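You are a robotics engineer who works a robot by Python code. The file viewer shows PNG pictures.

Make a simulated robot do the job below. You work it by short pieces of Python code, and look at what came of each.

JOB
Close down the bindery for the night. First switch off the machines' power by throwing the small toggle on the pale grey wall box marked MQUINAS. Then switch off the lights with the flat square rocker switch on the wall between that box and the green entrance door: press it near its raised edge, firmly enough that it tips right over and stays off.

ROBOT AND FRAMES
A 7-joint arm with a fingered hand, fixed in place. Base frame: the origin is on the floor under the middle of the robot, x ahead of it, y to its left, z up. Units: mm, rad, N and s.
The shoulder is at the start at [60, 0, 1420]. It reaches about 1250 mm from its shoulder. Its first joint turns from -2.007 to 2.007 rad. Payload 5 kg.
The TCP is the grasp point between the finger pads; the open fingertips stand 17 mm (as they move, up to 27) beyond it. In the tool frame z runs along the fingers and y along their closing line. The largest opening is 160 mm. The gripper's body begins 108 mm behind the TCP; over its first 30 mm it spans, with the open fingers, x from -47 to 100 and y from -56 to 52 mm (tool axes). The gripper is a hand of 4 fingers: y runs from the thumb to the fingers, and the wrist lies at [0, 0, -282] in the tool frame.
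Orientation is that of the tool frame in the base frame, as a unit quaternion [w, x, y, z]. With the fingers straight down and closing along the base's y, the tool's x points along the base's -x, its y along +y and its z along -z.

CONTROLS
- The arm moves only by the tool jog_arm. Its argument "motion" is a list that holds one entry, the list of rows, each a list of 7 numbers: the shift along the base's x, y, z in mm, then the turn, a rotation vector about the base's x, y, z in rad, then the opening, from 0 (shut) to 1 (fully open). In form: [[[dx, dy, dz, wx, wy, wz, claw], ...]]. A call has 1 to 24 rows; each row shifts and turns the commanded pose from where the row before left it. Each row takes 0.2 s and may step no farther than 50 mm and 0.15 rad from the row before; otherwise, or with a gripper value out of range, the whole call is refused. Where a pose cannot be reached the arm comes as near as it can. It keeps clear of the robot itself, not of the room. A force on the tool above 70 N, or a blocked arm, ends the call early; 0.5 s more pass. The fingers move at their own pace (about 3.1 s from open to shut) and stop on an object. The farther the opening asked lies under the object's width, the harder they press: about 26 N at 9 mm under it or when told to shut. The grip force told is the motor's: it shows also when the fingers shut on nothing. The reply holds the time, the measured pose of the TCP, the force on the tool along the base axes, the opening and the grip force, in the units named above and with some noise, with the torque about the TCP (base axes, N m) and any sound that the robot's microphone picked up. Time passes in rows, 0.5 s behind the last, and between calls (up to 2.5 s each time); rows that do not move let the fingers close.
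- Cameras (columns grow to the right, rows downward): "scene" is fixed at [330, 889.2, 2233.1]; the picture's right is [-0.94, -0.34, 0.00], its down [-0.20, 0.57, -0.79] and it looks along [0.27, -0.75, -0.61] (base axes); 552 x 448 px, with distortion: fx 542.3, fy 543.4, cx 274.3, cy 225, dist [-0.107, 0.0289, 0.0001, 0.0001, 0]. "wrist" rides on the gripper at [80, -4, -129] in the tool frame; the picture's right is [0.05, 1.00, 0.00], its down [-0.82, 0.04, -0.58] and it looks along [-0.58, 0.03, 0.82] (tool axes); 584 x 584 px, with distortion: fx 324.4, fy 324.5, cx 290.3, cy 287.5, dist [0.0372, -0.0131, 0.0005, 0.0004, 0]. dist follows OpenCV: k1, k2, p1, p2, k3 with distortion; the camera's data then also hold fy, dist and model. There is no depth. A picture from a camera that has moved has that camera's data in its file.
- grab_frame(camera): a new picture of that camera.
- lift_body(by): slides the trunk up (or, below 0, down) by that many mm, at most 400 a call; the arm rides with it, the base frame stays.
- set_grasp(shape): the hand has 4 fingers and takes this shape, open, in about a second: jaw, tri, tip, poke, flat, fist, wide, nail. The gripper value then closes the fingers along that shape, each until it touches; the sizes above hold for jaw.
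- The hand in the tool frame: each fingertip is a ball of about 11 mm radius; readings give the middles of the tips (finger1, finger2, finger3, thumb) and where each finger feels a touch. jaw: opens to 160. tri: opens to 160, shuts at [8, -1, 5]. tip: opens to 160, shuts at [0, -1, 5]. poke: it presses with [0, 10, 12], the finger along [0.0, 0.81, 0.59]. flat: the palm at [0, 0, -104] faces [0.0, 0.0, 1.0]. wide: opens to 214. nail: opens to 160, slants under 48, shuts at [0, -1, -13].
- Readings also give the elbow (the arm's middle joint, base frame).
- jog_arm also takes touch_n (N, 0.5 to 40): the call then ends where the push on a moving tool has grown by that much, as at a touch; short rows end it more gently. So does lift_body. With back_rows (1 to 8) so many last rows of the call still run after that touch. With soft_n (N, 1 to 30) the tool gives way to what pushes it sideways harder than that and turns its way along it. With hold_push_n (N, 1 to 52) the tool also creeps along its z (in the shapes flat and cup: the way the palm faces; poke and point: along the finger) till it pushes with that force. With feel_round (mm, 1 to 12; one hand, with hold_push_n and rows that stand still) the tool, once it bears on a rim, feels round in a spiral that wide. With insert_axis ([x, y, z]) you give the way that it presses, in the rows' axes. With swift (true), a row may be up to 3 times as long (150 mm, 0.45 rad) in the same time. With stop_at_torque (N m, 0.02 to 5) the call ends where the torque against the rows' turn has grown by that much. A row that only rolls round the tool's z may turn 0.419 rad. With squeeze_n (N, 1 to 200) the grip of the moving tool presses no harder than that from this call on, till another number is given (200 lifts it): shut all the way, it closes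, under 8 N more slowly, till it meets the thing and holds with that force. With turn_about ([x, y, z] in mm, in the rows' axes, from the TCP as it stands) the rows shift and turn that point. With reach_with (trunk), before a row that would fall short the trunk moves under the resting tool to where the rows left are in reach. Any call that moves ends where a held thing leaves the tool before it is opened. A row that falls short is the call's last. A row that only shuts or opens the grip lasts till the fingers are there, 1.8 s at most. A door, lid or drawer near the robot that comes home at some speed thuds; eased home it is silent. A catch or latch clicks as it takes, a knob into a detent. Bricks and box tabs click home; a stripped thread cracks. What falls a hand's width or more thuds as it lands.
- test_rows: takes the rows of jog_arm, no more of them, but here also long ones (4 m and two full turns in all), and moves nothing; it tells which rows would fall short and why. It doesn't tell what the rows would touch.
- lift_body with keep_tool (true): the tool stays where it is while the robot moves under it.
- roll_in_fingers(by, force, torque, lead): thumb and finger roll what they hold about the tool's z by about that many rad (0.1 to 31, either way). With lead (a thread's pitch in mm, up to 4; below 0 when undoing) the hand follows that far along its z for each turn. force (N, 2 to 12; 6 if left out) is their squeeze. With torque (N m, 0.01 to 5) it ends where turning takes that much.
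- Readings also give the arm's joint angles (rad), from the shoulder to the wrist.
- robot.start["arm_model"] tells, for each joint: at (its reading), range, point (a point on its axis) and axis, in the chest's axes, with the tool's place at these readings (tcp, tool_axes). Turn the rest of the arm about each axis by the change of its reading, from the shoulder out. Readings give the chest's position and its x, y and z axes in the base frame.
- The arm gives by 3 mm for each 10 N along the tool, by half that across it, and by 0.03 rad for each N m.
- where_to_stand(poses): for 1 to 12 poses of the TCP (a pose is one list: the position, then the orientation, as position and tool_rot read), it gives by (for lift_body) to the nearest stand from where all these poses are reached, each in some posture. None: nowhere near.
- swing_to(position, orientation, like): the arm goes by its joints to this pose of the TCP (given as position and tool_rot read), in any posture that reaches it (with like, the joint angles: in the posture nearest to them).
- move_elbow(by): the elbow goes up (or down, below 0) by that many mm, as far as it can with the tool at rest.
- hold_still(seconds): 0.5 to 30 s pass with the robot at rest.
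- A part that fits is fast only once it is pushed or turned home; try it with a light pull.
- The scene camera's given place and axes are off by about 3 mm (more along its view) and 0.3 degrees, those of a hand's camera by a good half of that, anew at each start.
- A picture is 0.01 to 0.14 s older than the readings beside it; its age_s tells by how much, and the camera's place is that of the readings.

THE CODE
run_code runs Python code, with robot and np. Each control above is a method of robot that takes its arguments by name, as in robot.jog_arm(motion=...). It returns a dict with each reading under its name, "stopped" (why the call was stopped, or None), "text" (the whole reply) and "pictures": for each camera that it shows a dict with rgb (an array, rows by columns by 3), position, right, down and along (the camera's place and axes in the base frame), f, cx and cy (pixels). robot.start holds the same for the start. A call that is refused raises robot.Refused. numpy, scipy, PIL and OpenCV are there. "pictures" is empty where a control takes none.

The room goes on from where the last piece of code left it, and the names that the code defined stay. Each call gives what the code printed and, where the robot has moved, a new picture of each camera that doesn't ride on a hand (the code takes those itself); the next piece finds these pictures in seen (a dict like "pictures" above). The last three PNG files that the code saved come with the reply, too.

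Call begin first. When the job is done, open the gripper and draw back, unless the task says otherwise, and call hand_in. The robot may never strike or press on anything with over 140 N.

Request:
begin()

```text
The code runs in /workdir/runs/start0.
t: 0.0
position: [616.7, -293.7, 1638.7]
tool_rot: [0.0, -0.001, 1.0, 0.0]
ft_force: [-0.5, -0.3, 0.4]
moment: [-0.03, 0.0, 0.01]
gripper_width: 160.2
grasp_force: 0.0
shape: jaw
fingertips: [[30.3, 90.2, 7.2], [-0.4, 90.7, 7.0], [-29.1, 89.7, 7.0], [0.6, -92.2, 4.1]]
joint angles: [0.386, 0.257, -0.133, 1.349, 0.033, 1.538, -2.086]
elbow: [210.3, -70.1, 1892.3]
trunk travel left (down, up): [-775.0, 215.0]
chest position: [0.9, -1.8, 1419.5]
chest axes: [[1.0, 0.0, -0.0001], [0.0, 1.0, 0.0], [0.0001, 0.0, 1.0]]
at 0 s; pictures: scene
```

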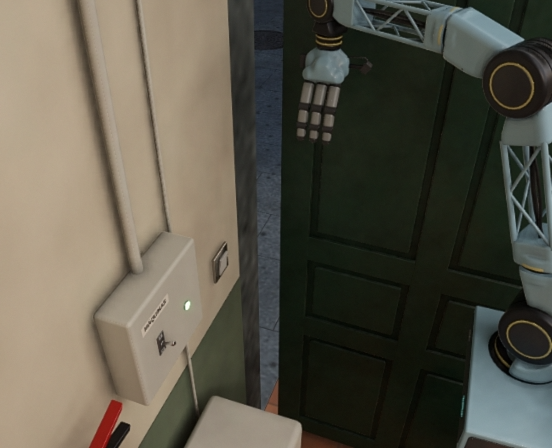

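```python
from PIL import Image
import cv2, json
print({k:v for k,v in robot.start.items() if k not in('pictures','text')})
def show(p,name,scale=2,crop=None):
    im=Image.fromarray(p['rgb'])
    if crop: im=im.crop(crop)
    im=im.resize((int(im.width*scale),int(im.height*scale)),Image.LANCZOS); im.save(name)
s=robot.grab_frame(camera='scene')['pictures']['scene']
w=robot.grab_frame(camera='wrist')['pictures']['wrist']
print({k:v for k,v in s.items() if k!='rgb'})
print({k:v for k,v in w.items() if k!='rgb'})
show(s,'s.png',2); show(w,'w.png',1.5); show(s,'s2.png',5,(80,210,280,420))
```

```text
{'stopped': None, 't': 0.0, 'position': [616.7, -293.7, 1638.7], 'tool_rot': [0.0, -0.001, 1.0, 0.0], 'ft_force': [-0.5, -0.3, 0.4], 'moment': [-0.03, 0.0, 0.01], 'gripper_width': 160.2, 'grasp_force': 0.0, 'shape': 'jaw', 'fingertips': [[30.3, 90.2, 7.2], [-0.4, 90.7, 7.0], [-29.1, 89.7, 7.0], [0.6, -92.2, 4.1]], 'joint angles': [0.386, 0.257, -0.133, 1.349, 0.033, 1.538, -2.086], 'elbow': [210.3, -70.1, 1892.3], 'trunk travel left (down, up)': [-775.0, 215.0], 'chest position': [0.9, -1.8, 1419.5], 'chest axes': [[1.0, 0.0, -0.0001], [0.0, 1.0, 0.0], [0.0001, 0.0, 1.0]], 'arm_model': {'at': [0.38519, 0.25587, -0.13195, 1.34984, 0.03316, 1.53816, -2.0848], 'range': [[-1.95477, 1.95477], [-0.31416, 2.70526], [-2.56563, 2.56563], [0.03491, 2.56563], [-2.86234, 2.86234], [-2.00713, 2.00713], [-3.00197, 3.00197]], 'point': [[59.9, 0.0, -99.9], [59.9, 0.0, 0.1], [95.0, -14.2, 145.0], [213.2, -68.3, 472.2], [343.5, -140.2, 510.6], [616.2, -294.2, 500.3], [616.2, -294.2, 430.3]], 'axis': [[0.0001, 0.0, -1.0], [0.3758, 0.9267, 0.0], [0.2344, -0.0951, 0.9675], [0.4905, 0.8708, -0.0333], [0.8703, -0.4915, -0.0326], [0.4917, 0.8707, -0.0001], [0.0, -0.0001, -1.0]], 'slides': [False, False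, False, False, False, False, False], 'tcp': [616.2, -294.2, 218.6], 'tool_axes': [[-1.0, 0.0001, 0.0], [0.0001, 1.0, -0.0001], [0.0, -0.0001, -1.0]]}}
{'position': array([ 330. ,  889.2, 2233.1]), 'right': array([-0.9418, -0.3362,  0.    ]), 'down': array([-0.205 ,  0.5743, -0.7925]), 'along': array([ 0.2664, -0.7464, -0.6098]), 'f': 542.3, 'cx': 274.3, 'cy': 225.0, 'fy': 543.4, 'dist': array([-1.07e-01,  2.89e-02,  1.00e-04,  1.00e-04,  0.00e+00]), 'model': 'radial', 'age_s': 0.034}
{'position': array([ 537.2, -298.3, 1765.6]), 'right': array([-5.120e-02,  9.987e-01,  3.000e-04]), 'down': array([0.8156, 0.0417, 0.5772]), 'along': array([ 0.5764,  0.0298, -0.8166]), 'f': 324.4, 'cx': 290.3, 'cy': 287.5, 'fy': 324.5, 'dist': array([ 0.0372, -0.0131,  0.0005,  0.0004,  0.    ]), 'model': 'radial', 'age_s': 0.032}
at 0 s; pictures: s.png, w.png, s2.png
```

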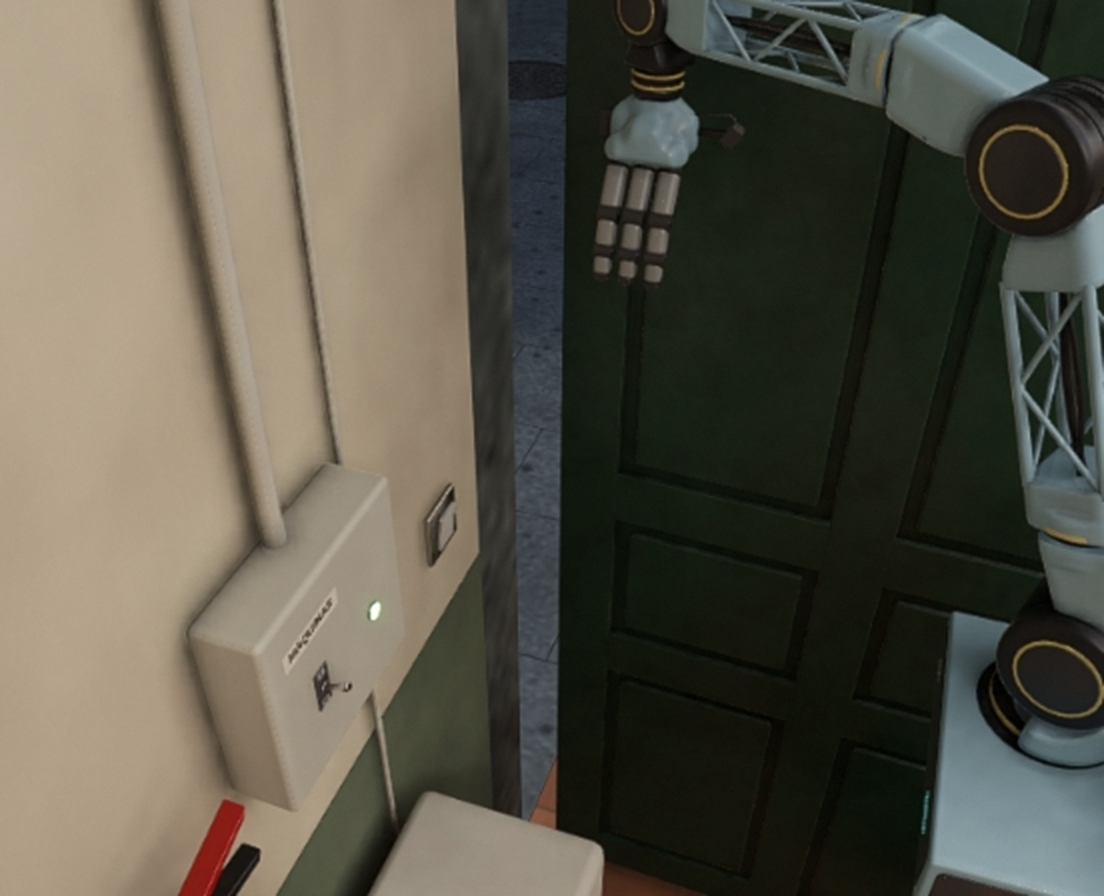

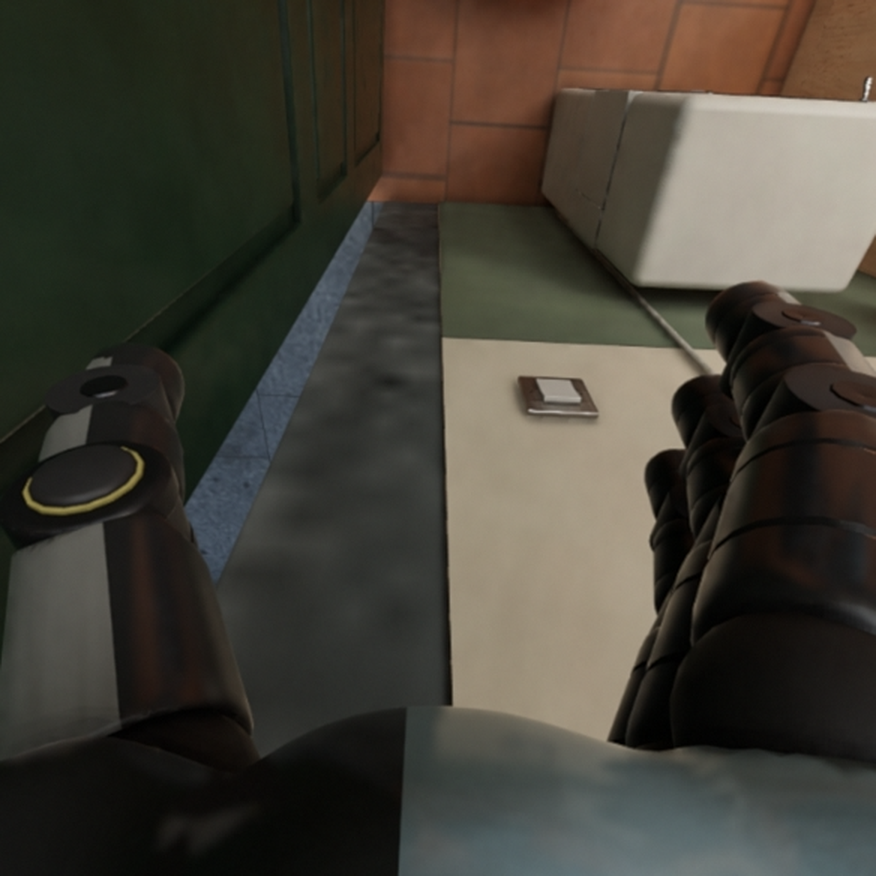

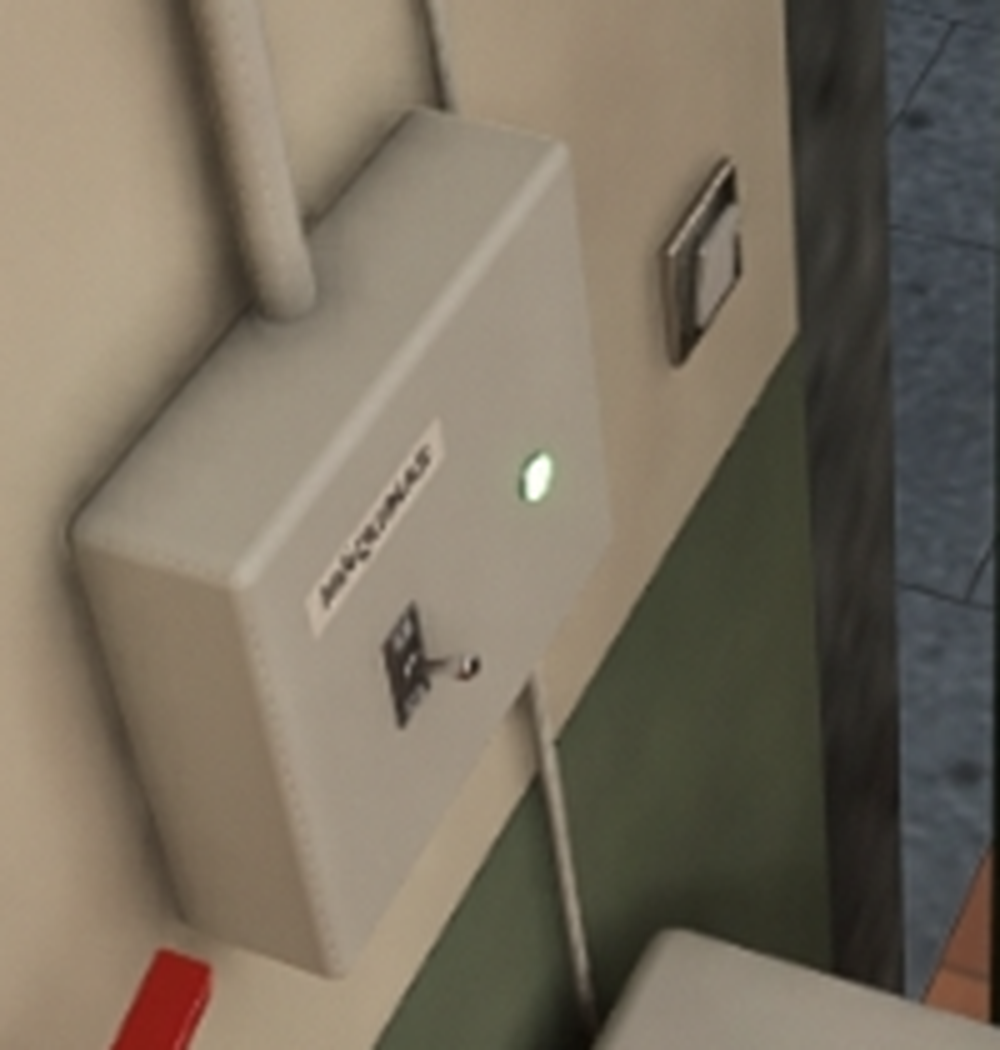

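```python
from scipy.spatial.transform import Rotation as R
def Kd(p): return np.array([[p['f'],0,p['cx']],[0,p.get('fy',p['f']),p['cy']],[0,0,1.]]), np.array(p.get('dist',np.zeros(5)),float)
def ray(p,u,v):
    K,d=Kd(p); x,y=cv2.undistortPoints(np.array([[[u,v]]],float),K,d)[0,0]
    r=x*np.array(p['right'])+y*np.array(p['down'])+np.array(p['along']); return np.array(p['position'],float), r/np.linalg.norm(r)
def tri(*obs):
    A=np.zeros((3,3));b=np.zeros(3);rs=[ray(*o) for o in obs]
    for o,d in rs:
        M=np.eye(3)-np.outer(d,d);A+=M;b+=M@o
    X=np.linalg.solve(A,b)
    return X.round(1),[round(float(np.linalg.norm(np.cross(X-o,d))),1) for o,d in rs]
def proj(p,X):
    K,d=Kd(p);X=np.array(X,float).reshape(-1,3)-p['position']
    Y=np.stack([X@p['right'],X@p['down'],X@p['along']],1)
    return cv2.projectPoints(Y,np.zeros(3),np.zeros(3),K,d)[0][:,0]
def onplane(p,u,v,ax,val):
    o,d=ray(p,u,v);return (o+d*(val-o[ax])/d[ax]).round(1)
s0,w0=s,w
print(tri((s,223,262),(w,372.5,260)))
print('dado corner',tri((s,239.5,276),(w,295,225)))
print('floor/wall',onplane(w,293,135,2,0),onplane(w,362,137,2,0))
print('door bottom',onplane(w,255,5,2,0),onplane(w,254,115,2,0))
print('cab top',tri((s,214,397),(w,424,190)),tri((s,301,424),(w,450,66)))
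```

```text
(array([ 842.8, -126.9, 1233.7]), [1.4, 1.4])
dado corner (array([ 861.1, -270.4, 1050. ]), [0.8, 0.8])
floor/wall [ 854.7 -268.2    0. ] [847.2  76.    0. ]
door bottom [ 382.3 -450.2    0. ] [ 777.1 -460.6    0. ]
cab top (array([808.9,  75.8, 894.8]), [3.4, 3.4]) (array([543.2,  61.5, 872.2]), [2.3, 2.3])
at 0 s; pictures: none, as the robot has not moved
```

```python
def S(u,v): return (80+u/5,210+v/5)
print('box back top L',onplane(s,*S(72,530),0,855),'back top R',onplane(s,*S(412,110),0,855),'back bottom L',onplane(s,*S(185,920),0,855))
for x in (740,760,780):
    print(x,'front TL',onplane(s,*S(240,585),0,x),'TR',onplane(s,*S(565,145),0,x),'BL',onplane(s,*S(335,975),0,x),'toggle',onplane(s,*S(408,665),0,x),'lamp',onplane(s,*S(537,477),0,x))
print('red',onplane(s,116,402,0,820),onplane(s,116,402,0,700))
```

```text
box back top L [ 855.   376.7 1520.7] back top R [ 855.   123.7 1523.9] back bottom L [ 855.   380.6 1291.2]
740 front TL [ 740.   427.5 1589.7] TR [ 740.   195.7 1591.3] BL [ 740.   430.5 1381.7] toggle [ 740.   351.2 1466.5] lamp [ 740.   247.3 1463.4]
760 front TL [ 760.   405.  1558.4] TR [ 760.   161.9 1560. ] BL [ 760.   408.1 1340.2] toggle [ 760.   324.9 1429.1] lamp [ 760.   216.  1425.9]
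780 front TL [ 780.   382.5 1527. ] TR [ 780.   128.1 1528.7] BL [ 780.   385.7 1298.6] toggle [ 780.   298.7 1391.7] lamp [ 780.   184.7 1388.3]
red [ 820.   423.3 1339.5] [ 700.   537.4 1558.4]
at 0 s; pictures: none, as the robot has not moved
```

```python
r=robot.set_grasp(shape='poke'); print(r['text'])
def grab(c): return robot.grab_frame(camera=c)['pictures'][c]
s=grab('scene');w=grab('wrist')
show(s,'s.png',5,(270,0,400,170));show(w,'w.png',1.5)
```

```text
t: 1.6
position: [616.7, -293.7, 1638.8]
tool_rot: [0.0, -0.001, 1.0, 0.0]
ft_force: [-0.8, -0.4, 0.0]
moment: [0.02, 0.04, 0.03]
gripper_width: 0.0
grasp_force: 0.0
shape: poke
fingertips: [[29.5, 13.4, -37.6], [0.3, 12.1, -35.6], [-30.5, 13.0, -37.7], [-0.6, 5.5, 4.1]]
joint angles: [0.386, 0.257, -0.133, 1.349, 0.033, 1.538, -2.086]
elbow: [210.3, -70.1, 1892.3]
trunk travel left (down, up): [-775.0, 215.0]
chest position: [0.9, -1.9, 1419.5]
chest axes: [[1.0, 0.0, -0.0001], [0.0, 1.0, 0.0], [0.0001, 0.0, 1.0]]
at 2 s; pictures: scene, s.png, w.png
```

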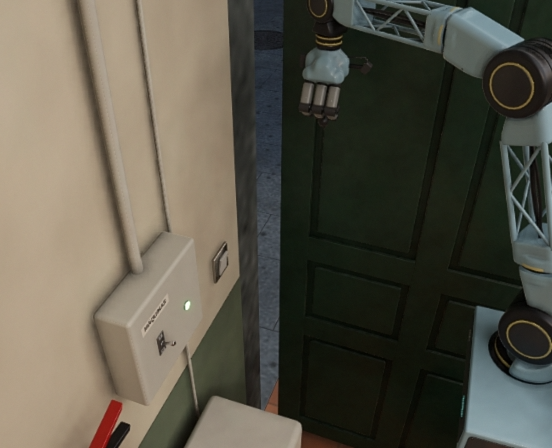

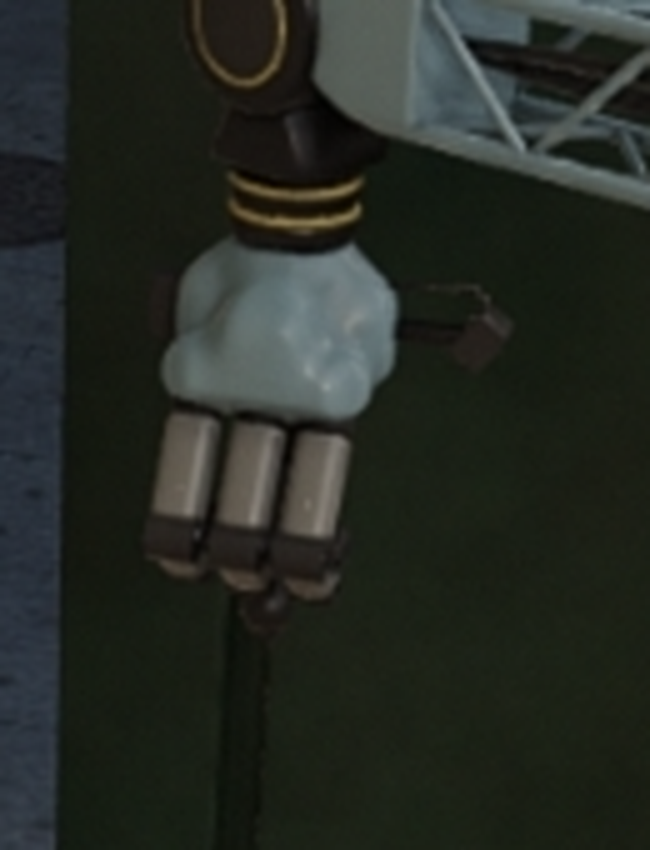

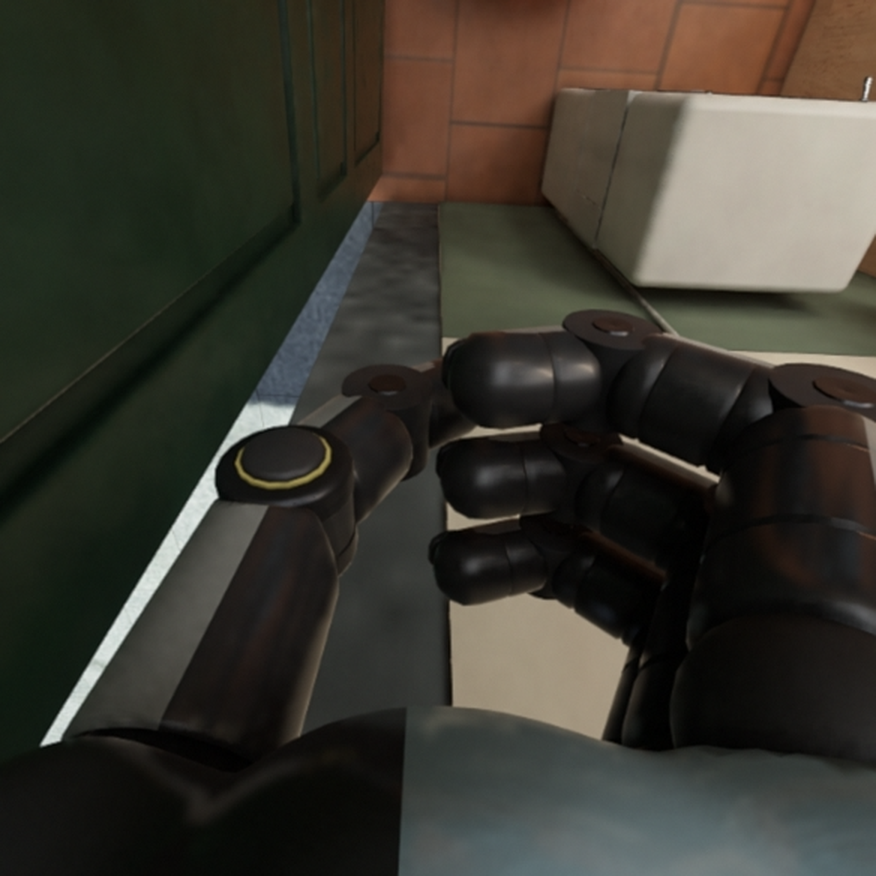

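```python
def q2R(q): return R.from_quat([q[1],q[2],q[3],q[0]])
def R2q(Rr):
    q=Rr.as_quat(); return [float(q[3]),float(q[0]),float(q[1]),float(q[2])]
cur={'p':np.array(r['position']),'R':q2R(r['tool_rot'])}
def rows_to(p0,R0,p1,R1,claw,step=40,astep=0.12):
    dp=np.array(p1,float)-p0; rv=(R1*R0.inv()).as_rotvec()
    n=int(max(1,np.ceil(np.linalg.norm(dp)/step),np.ceil(np.linalg.norm(rv)/astep)))
    return [[*map(float,dp/n),*map(float,rv/n),claw] for _ in range(n)]
Rup=R.from_matrix(np.array([[0,0,1],[0,-1,0],[1,0,0]]).T)   # x up, z ahead
Rdn=R.from_matrix(np.array([[0,0,-1],[0,1,0],[1,0,0]]).T)
Rdown2=R.from_rotvec([0,0,0])*R.from_matrix(np.array([[1,0,0],[0,-1,0],[0,0,-1]]).T)
print(R2q(Rup))
for sg in (1,-1):
    rows=[[-40,250,0,0,0,0,1],[0,0,0,0,0,sg*np.pi/2,1],[0,0,0,0,0,sg*np.pi/2,1],[20,100,-150,0,-np.pi/2,0,1],[20,230,-100,0,0,0,1]]
    print(robot.test_rows(motion=[rows])['text'])
print(robot.where_to_stand(poses=[[620,290,1380]+R2q(Rup),[770,290,1380]+R2q(Rup),[840,-127,1230]+R2q(Rup),[680,-127,1230]+R2q(Rup)])['text'])
```

```text
[0.0, 0.7071067811865475, 0.0, 0.7071067811865475]
would fall short: row 3, 4, 5 (row 3: joint 6, 7 at its end (1 is at the shoulder); short by 1.0 mm and 0.803 rad; another posture of the arm reaches the last pose; with reach_with the robot looks for a place from which the rows are in reach)
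fingertips at the last pose, as now bent (base frame): [[578.0, 273.0, 1419.0], [580.0, 274.0, 1389.0], [578.0, 273.0, 1359.0], [620.0, 281.0, 1389.0]]
would fall short: row 4, 5 (row 4: joint 4 at its end (1 is at the shoulder); short by 51.0 mm and 0.419 rad; another posture of the arm reaches the last pose; with reach_with the robot looks for a place from which the rows are in reach)
fingertips at the last pose, as now bent (base frame): [[578.0, 273.0, 1419.0], [580.0, 274.0, 1389.0], [578.0, 273.0, 1359.0], [620.0, 281.0, 1389.0]]
by: 0.0
at 2 s; pictures: scene
```

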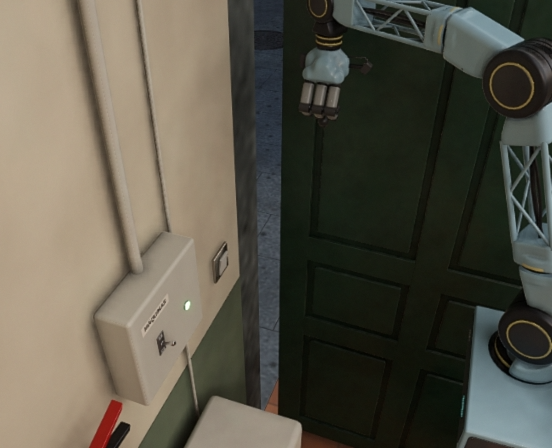

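```python
def upd(r):
    cur['m']=np.array(r['position']);cur['mR']=q2R(r['tool_rot']);cur['r']=r
def brief(r):
    print('t',r['t'],'pos',r['position'],'q',r['tool_rot'],'F',r['ft_force'],'M',r['moment'],'stop',r['stopped'])
def go(p1,R1=None,claw=1,step=40,astep=0.12,full=False,**kw):
    R1=R1 if R1 is not None else cur['R']
    rows=rows_to(cur['p'],cur['R'],p1,R1,claw,step,astep)
    for i in range(0,len(rows),24):
        r=robot.jog_arm(motion=[rows[i:i+24]],**kw);upd(r)
        if r['stopped']:
            cur['p']=cur['m'].copy();cur['R']=cur['mR'];print(r['text']);return r
    cur['p']=np.array(p1,float);cur['R']=R1
    if full: print(r['text'])
    else: brief(r)
    return r
rows=[[-20,450,0,0,0,-np.pi/2,1],[0,0,0,0,0,-np.pi/2,1],[20,130,-230,0,-np.pi/2,0,1]]
t=robot.test_rows(motion=[rows]);print(t['text'])
```

```text
would fall short: row 3 (row 3: the arm would meet the robot's body; short by 53.0 mm and 0.314 rad; another posture of the arm reaches the last pose; with reach_with the robot looks for a place from which the rows are in reach)
fingertips at the last pose, as now bent (base frame): [[578.0, 273.0, 1439.0], [580.0, 274.0, 1409.0], [578.0, 273.0, 1379.0], [620.0, 281.0, 1409.0]]
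at 2 s; pictures: scene
```

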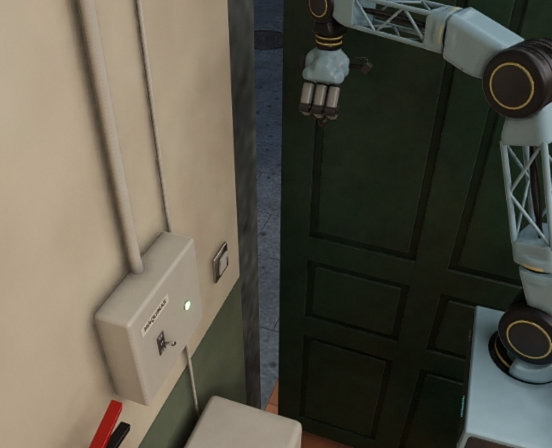

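```python
def tst(rows):
    t=robot.test_rows(motion=[rows]);print(t['text'].split('\n')[0]);return t
base=[[-20,450,0,0,0,-np.pi/2,1],[0,0,0,0,0,-np.pi/2,1]]
for last in ([20,130,-230,0,-1.2,0,1],[60,130,-230,0,-1.4,0,1],[80,130,-230,0,-np.pi/2,0,1],[150,130,-230,0,-np.pi/2,0,1],[20,130,-130,0,-np.pi/2,0,1]):
    print(last);t=tst(base+[last])
print({k:v for k,v in t.items() if k!='pictures'})
print('no roll')
tst([[-20,450,0,0,0,0,1],[20,130,-230,0,-np.pi/2,0,1]]);
```

```text
[20, 130, -230, 0, -1.2, 0, 1]
would fall short: row 3 (row 3: the arm would meet the robot's body; short by 20.0 mm and 0.087 rad; another posture of the arm reaches the last pose; with reach_with the robot looks for a place from which the rows are in reach)
[60, 130, -230, 0, -1.4, 0, 1]
would fall short: row 3 (row 3: the arm would meet the robot's body; short by 17.0 mm and 0.087 rad; another posture of the arm reaches the last pose; with reach_with the robot looks for a place from which the rows are in reach)
[80, 130, -230, 0, -1.5707963267948966, 0, 1]
would fall short: row 3 (row 3: the arm would meet the robot's body; short by 22.0 mm and 0.122 rad; another posture of the arm reaches the last pose; with reach_with the robot looks for a place from which the rows are in reach)
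[150, 130, -230, 0, -1.5707963267948966, 0, 1]
would fall short: row 3 (row 3: the arm would meet the robot's body; short by 7.0 mm and 0.035 rad; another posture of the arm reaches the last pose; with reach_with the robot looks for a place from which the rows are in reach)
[20, 130, -130, 0, -1.5707963267948966, 0, 1]
would fall short: row 3 (row 3: the arm would meet the robot's body; short by 22.0 mm and 0.192 rad; another posture of the arm reaches the last pose; with reach_with the robot looks for a place from which the rows are in reach)
{'stopped': None, 'text': "would fall short: row 3 (row 3: the arm would meet the robot's body; short by 22.0 mm and 0.192 rad; another posture of the arm reaches the last pose; with reach_with the robot looks for a place from which the rows are in reach)\nfingertips at the last pose, as now bent (base frame): [[578.0, 273.0, 1539.0], [580.0, 274.0, 1509.0], [578.0, 273.0, 1479.0], [620.0, 281.0, 1509.0]]", 'would fall short': "row 3 (row 3: the arm would meet the robot's body; short by 22.0 mm and 0.192 rad; another posture of the arm reaches the last pose; with reach_with the robot looks for a place from which the rows are in reach)", 'fingertips at the last pose, as now bent (base frame)': [[578.0, 273.0, 1539.0], [580.0, 274.0, 1509.0], [578.0, 273.0, 1479.0], [620.0, 281.0, 1509.0]]}
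no roll
every row is in reach
at 2 s; pictures: scene
```

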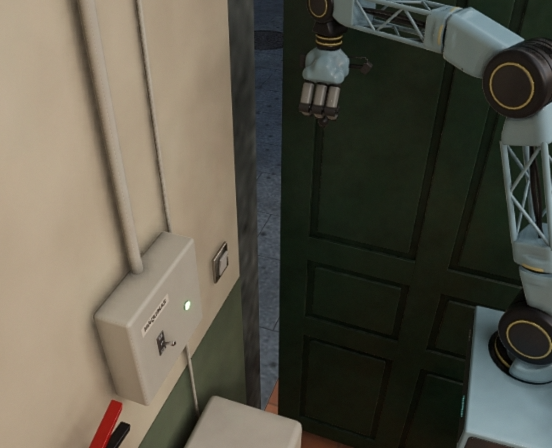

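```python
cur['R']=R.from_matrix(np.diag([-1,1,-1.]))
go([597,156,1639],claw=0)
go([617,286,1420],Rdn,claw=0,full=True)
w1=grab('wrist');s=grab('scene')
def showr(p,name,scale=2,crop=None,rot=180):
    im=Image.fromarray(p['rgb'])
    if crop: im=im.crop(crop)
    im=im.resize((int(im.width*scale),int(im.height*scale)),Image.LANCZOS).rotate(rot,expand=True); im.save(name)
showr(w1,'w.png',1.5)
```

```text
t 4.5 pos [598.5, 155.8, 1636.6] q [0.0, 0.0, 1.0, -0.001] F [0.8, 0.2, -0.3] M [0.01, 0.0, 0.02] stop None
t: 8.3
position: [617.3, 285.4, 1419.6]
tool_rot: [0.707, -0.001, 0.707, 0.003]
ft_force: [-0.2, 0.1, -0.2]
moment: [-0.04, 0.03, 0.03]
gripper_width: 0.0
grasp_force: 0.0
shape: poke
fingertips: [[30.1, 13.9, -38.7], [0.0, 13.9, -39.6], [-29.7, 14.0, -39.4], [0.0, -0.3, 4.1]]
joint angles: [-0.361, 0.469, 0.485, 2.48, -2.367, 1.552, 1.255]
elbow: [294.9, 113.6, 1846.2]
joints allow a turn about the tool's z of: [2.269, -4.538]
trunk travel left (down, up): [-775.0, 215.0]
chest position: [1.0, -1.9, 1419.2]
chest axes: [[1.0, 0.0001, -0.0002], [-0.0001, 1.0, 0.0001], [0.0002, -0.0001, 1.0]]
at 8 s; pictures: scene, w.png
```

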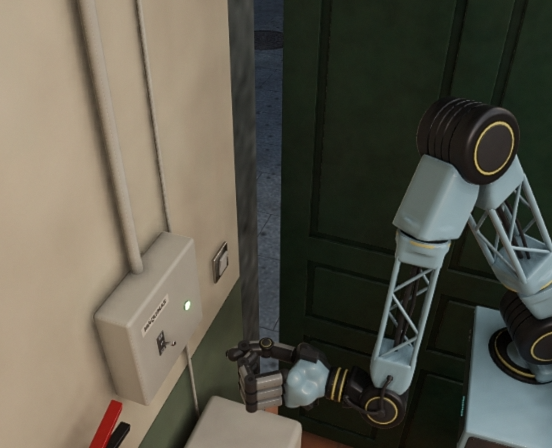

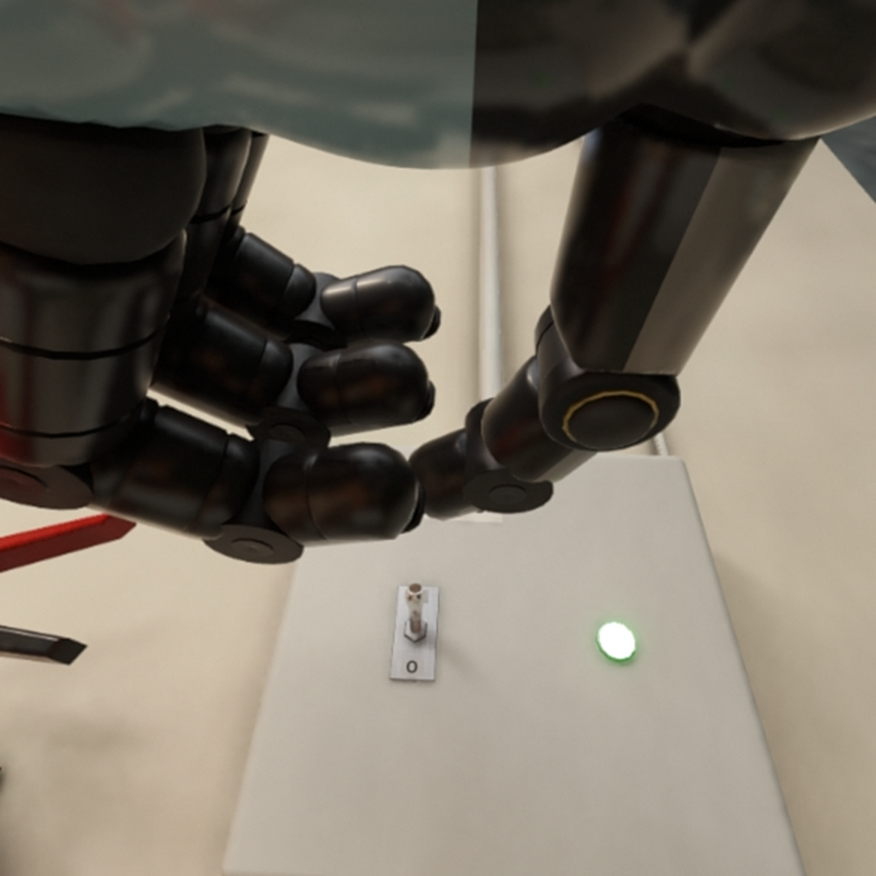

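```python
from PIL import ImageDraw
def zoom(p,name,c,half,scale,marks=None):
    x0,y0=int(c[0]-half),int(c[1]-half)
    im=Image.fromarray(p['rgb']).crop((x0,y0,x0+2*half,y0+2*half)).resize((2*half*scale,)*2,Image.BICUBIC)
    d=ImageDraw.Draw(im)
    for u in range((x0//10+1)*10,x0+2*half,10):
        X=(u-x0+.5)*scale;d.line([X,0,X,8],fill='yellow');d.text((X+2,8),str(u),fill='blue')
    for v in range((y0//10+1)*10,y0+2*half,10):
        Y=(v-y0+.5)*scale;d.line([0,Y,8,Y],fill='yellow');d.text((10,Y-5),str(v),fill='blue')
    if marks is not None:
        for u,v in marks:
            X,Y=(u-x0+.5)*scale,(v-y0+.5)*scale;d.ellipse([X-3,Y-3,X+3,Y+3],outline='red')
    im.save(name);print(name,'origin',x0,y0,'scale',scale)
zoom(w1,'a.png',(307,165),45,10);zoom(s,'b.png',(168,343),25,18);s1=s
```

```text
a.png origin 262 120 scale 10
b.png origin 143 318 scale 18
at 8 s; pictures: a.png, b.png
```

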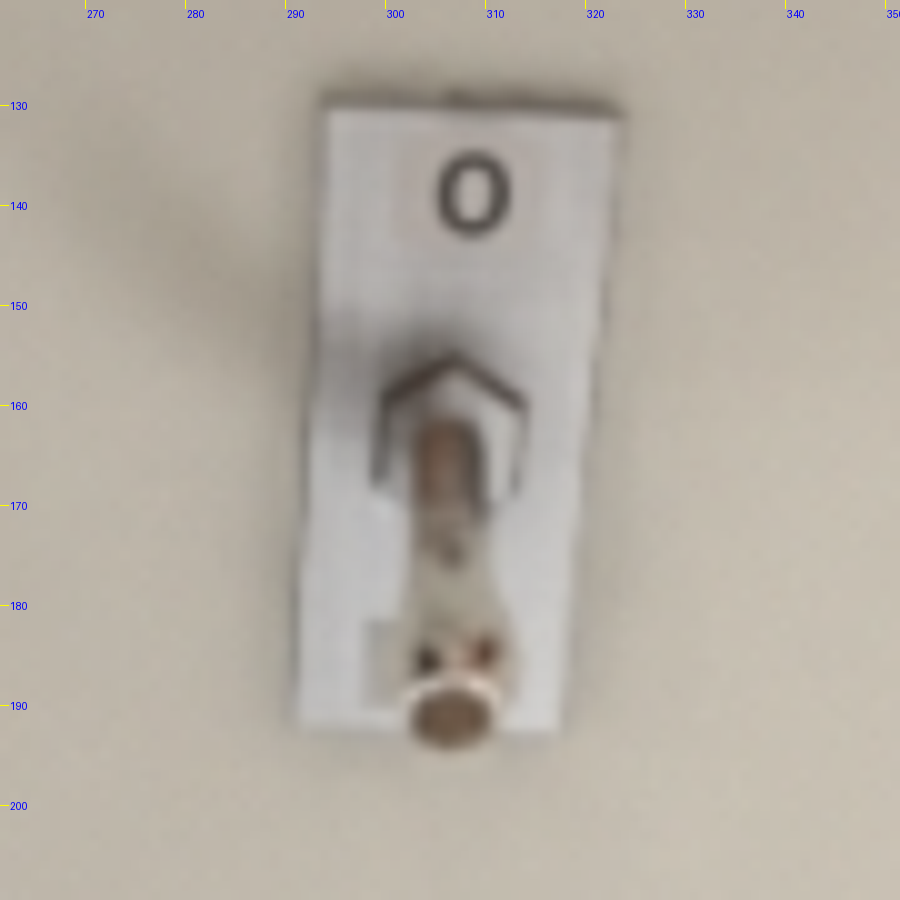

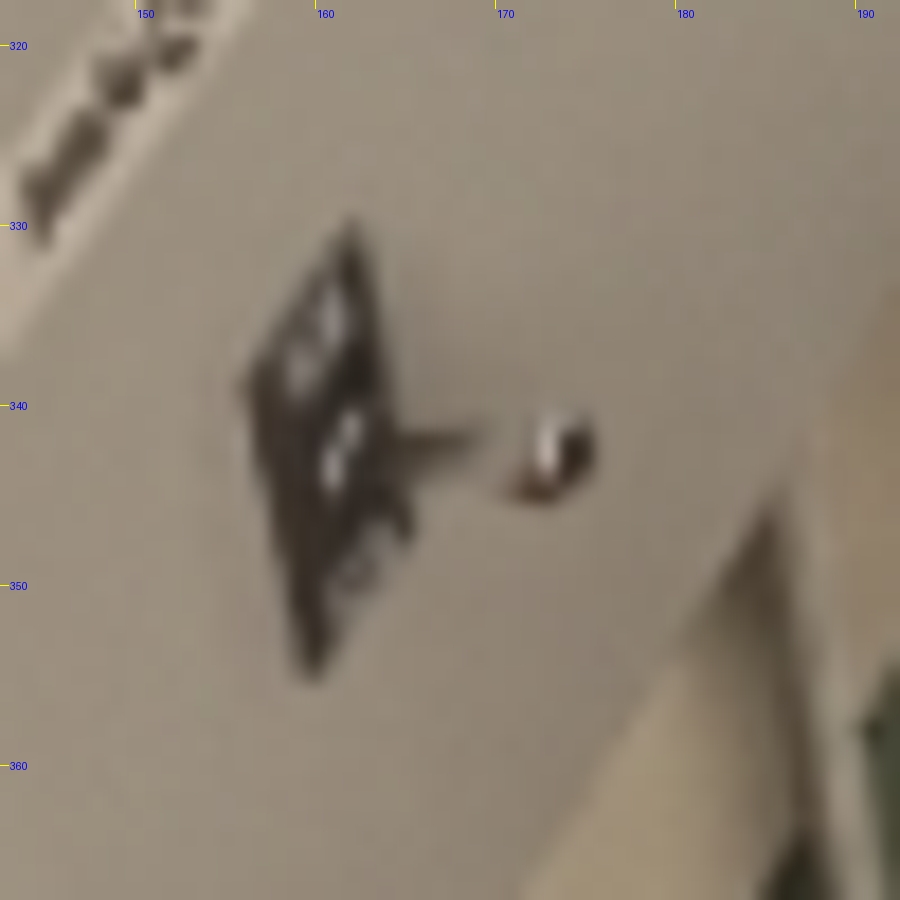

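```python
print('plate TL(+y top)',tri((s1,156,338.8),(w1,317.5,192.5)))
print('plate TR',tri((s1,162,329.5),(w1,291,192)))
print('plate BL',tri((s1,159.8,355.8),(w1,323.5,131)))
print('plate BR',tri((s1,165.7,346.7),(w1,293.7,130)))
print('tip',tri((s1,173,342.7),(w1,306.7,188.5)))
print('lamp',tri((s1,187,305),(w1,172.5,156.5)))
go([690,220,1440],Rdn,claw=0)
w2=grab('wrist');showr(w2,'w.png',1.5)
c=proj(w2,[775,295,1390])[0];print(c);zoom(w2,'a.png',c,64,7)
```

```text
plate TL(+y top) (array([ 774.5,  315.4, 1432.3]), [5.2, 5.2])
plate TR (array([ 774.3,  291.5, 1433. ]), [4.8, 4.8])
plate BL (array([ 774.1,  315.6, 1382.4]), [5.6, 5.6])
plate BR (array([ 773.5,  291.5, 1382.8]), [5.3, 5.3])
tip (array([ 745.5,  303.5, 1419.6]), [5.2, 5.2])
lamp (array([ 770.6,  193.4, 1407.1]), [5.2, 5.2])
t 9.4 pos [688.2, 221.0, 1438.6] q [0.707, -0.001, 0.707, 0.001] F [-0.4, 0.5, -0.1] M [0.01, 0.02, 0.0] stop None
[418.32186008 127.46244001]
a.png origin 354 63 scale 7
at 9 s; pictures: scene, w.png, a.png
```

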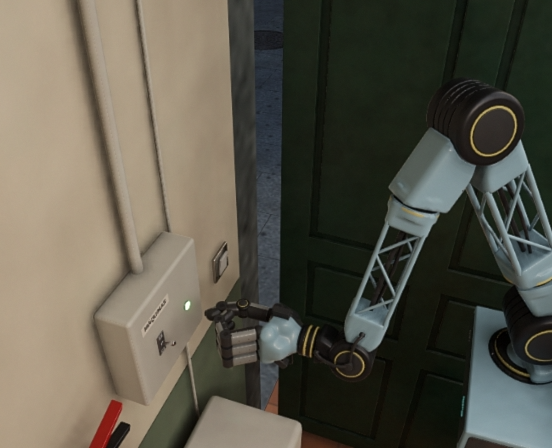

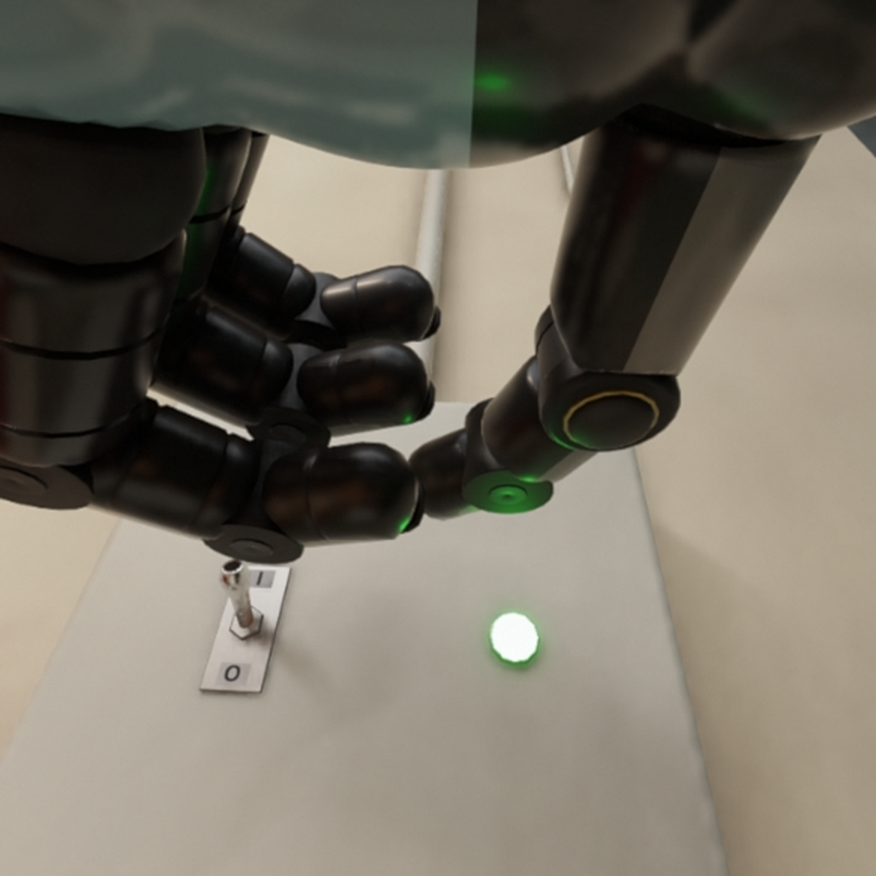

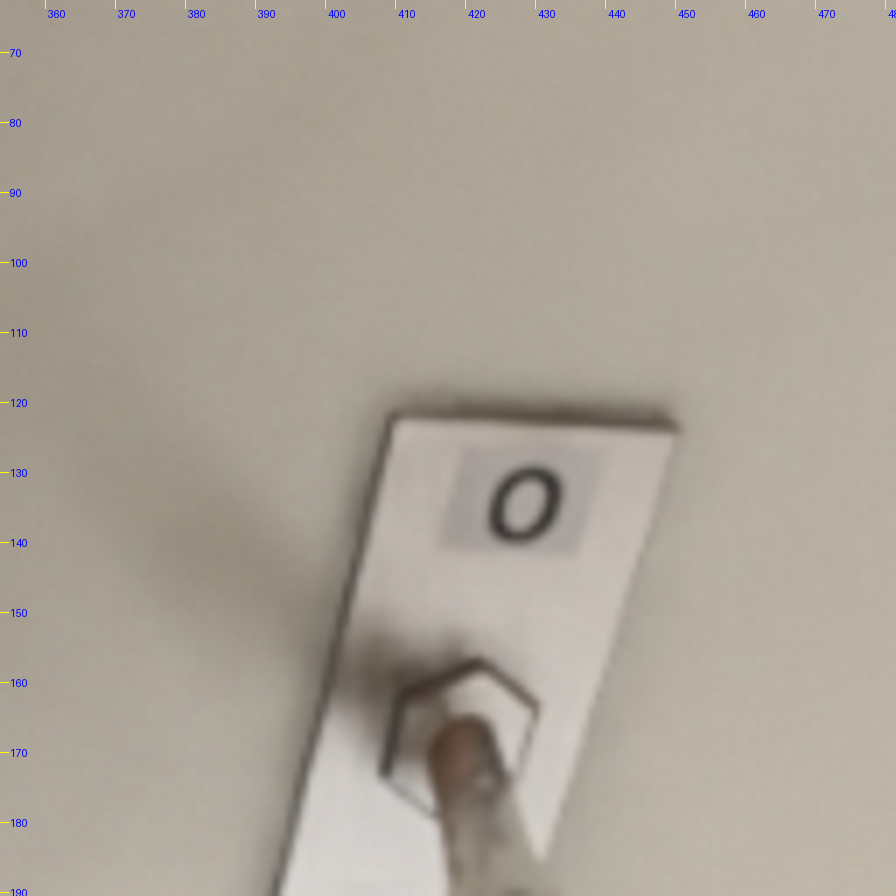

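```python
zoom(w2,'a.png',(420,168),55,8)
print('O',tri((w1,308.8,138.8),(w2,428.6,134.7)))
print('BL',tri((w1,323.5,131.5),(w2,450.5,124.2)))
print('BR',tri((w1,294,130.2),(w2,409.7,122.2)))
print('lamp',tri((w1,172.5,156.5),(w2,240.5,158.5)))
```

```text
a.png origin 365 113 scale 8
O (array([ 768.2,  299.4, 1391.5]), [1.0, 1.0])
BL (array([ 769.2,  310.6, 1385.9]), [0.9, 0.9])
BR (array([ 770.1,  287.4, 1386. ]), [0.8, 0.8])
lamp (array([ 766.3,  189.9, 1409.6]), [0.7, 0.7])
at 9 s; pictures: a.png
```

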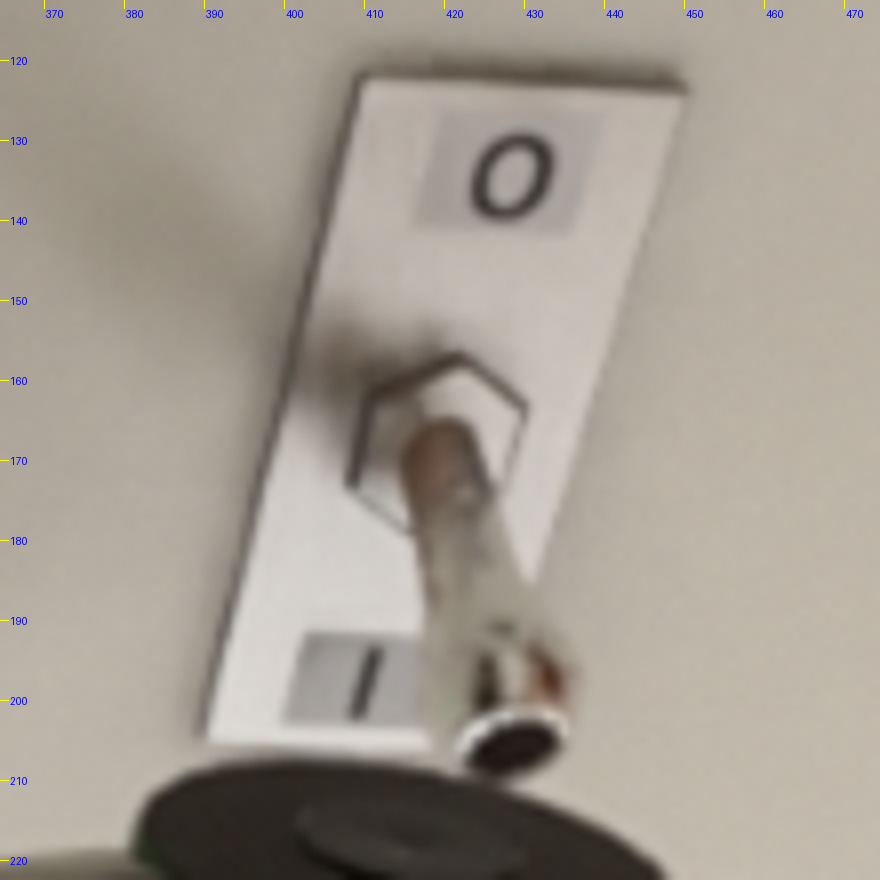

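```python
print('tip end',tri((w1,306.7,191.3),(w2,428.7,205.7)))
print('base',tri((w1,306.4,164.5),(w2,419.7,169.5)))
print('TR',tri((w1,291,192),(w2,390,205)))
go([700,330,1462],Rdn,claw=0)
robot.hold_still(seconds=0.7)
w3=grab('wrist');showr(w3,'w.png',1.5)
c=proj(w3,[760,299,1413])[0];print(c);zoom(w3,'a.png',c,55,8)
```

```text
tip end (array([ 738.6,  298.8, 1423.2]), [0.6, 0.6])
base (array([ 765.2,  298.8, 1410.4]), [0.9, 0.9])
TR (array([ 768.7,  287.3, 1434.7]), [0.8, 0.8])
t 10.5 pos [701.1, 331.0, 1461.4] q [0.707, 0.001, 0.707, 0.0] F [1.5, -0.1, 0.0] M [0.0, 0.01, 0.0] stop None
[232.21234081 129.38408626]
a.png origin 177 74 scale 8
at 11 s; pictures: scene, w.png, a.png
```

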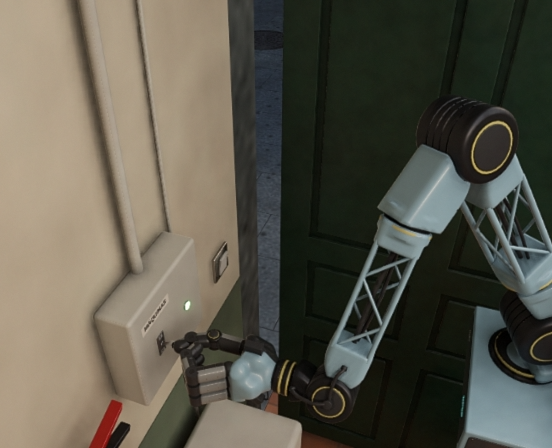

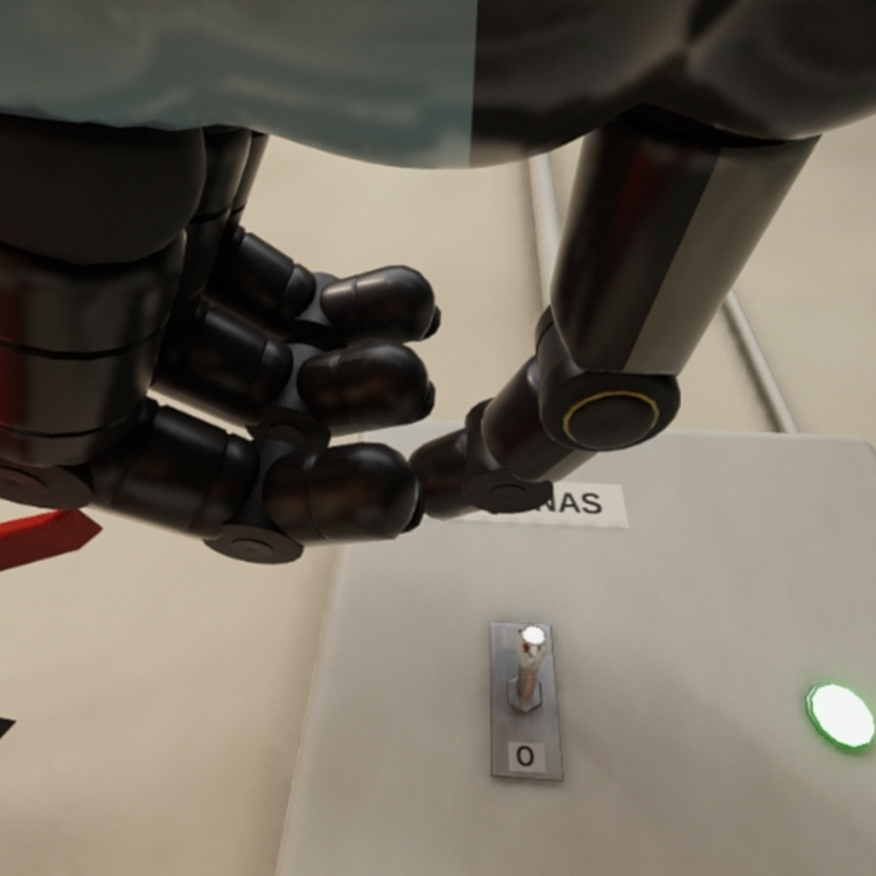

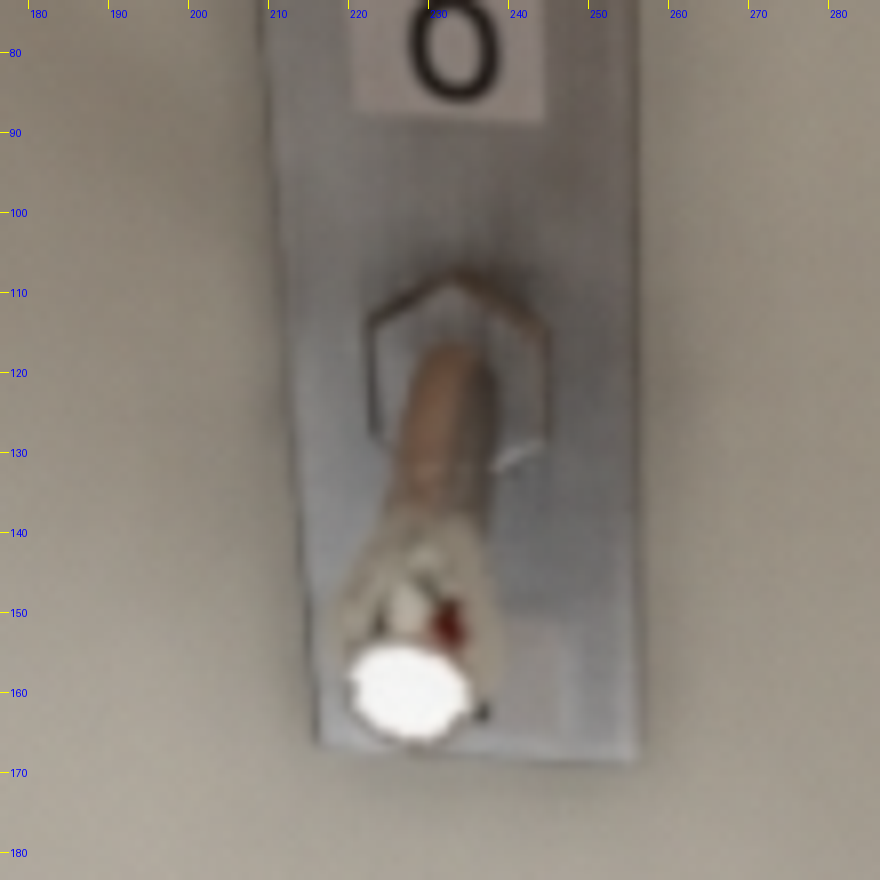

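```python
print('tip end',tri((w1,306.7,191.3),(w2,428.7,205.7),(w3,227.5,160)),tri((w2,428.7,205.7),(w3,227.5,160)))
print('base',tri((w1,306.4,164.5),(w2,419.7,169.5),(w3,233.3,121)),tri((w2,419.7,169.5),(w3,233.3,121)))
print('TR',tri((w1,291,192),(w2,390,205),(w3,216,166.5)))
print('O',tri((w1,308.8,138.8),(w2,428.6,134.7),(w3,233.3,79)))
r=robot.hold_still(seconds=0.5);upd(r);print(r['text'])
th=cur['m']+cur['mR'].apply(r['fingertips'][3]);print(th)
w=grab('wrist');c=proj(w,th)[0];zoom(w,'a.png',c,75,6,[c])
```

```text
tip end (array([ 739.1,  299. , 1423.2]), [0.5, 0.7, 0.2]) (array([ 739. ,  299. , 1423.5]), [0.5, 0.5])
base (array([ 765.4,  298.9, 1410.2]), [0.8, 1.1, 0.4]) (array([ 765.1,  298.9, 1410.5]), [0.7, 0.7])
TR (array([ 768.4,  287.2, 1434.6]), [0.7, 0.8, 0.1])
O (array([ 768.5,  299.5, 1391.6]), [0.9, 1.0, 0.1])
t: 11.7
position: [701.2, 331.0, 1461.4]
tool_rot: [0.707, 0.001, 0.707, 0.001]
ft_force: [-0.5, -0.2, -0.1]
mean force: [-0.09, -0.2, -0.01]
moment: [-0.01, 0.01, -0.03]
gripper_width: 0.0
grasp_force: 0.2
shape: poke
fingertips: [[30.1, 13.9, -38.7], [0.0, 13.9, -39.6], [-29.7, 14.0, -39.4], [0.0, -0.3, 4.1]]
joint angles: [-0.347, 0.468, 0.457, 2.258, -2.384, 1.37, 1.114]
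elbow: [296.9, 105.7, 1850.1]
trunk travel left (down, up): [-775.0, 215.0]
chest position: [-0.2, -0.4, 1420.3]
chest axes: [[1.0, 0.0, -0.0001], [0.0, 1.0, -0.0002], [0.0001, 0.0002, 1.0]]
[ 705.3         330.7000012  1461.39915135]
a.png origin 213 190 scale 6
at 12 s; pictures: scene, a.png
```

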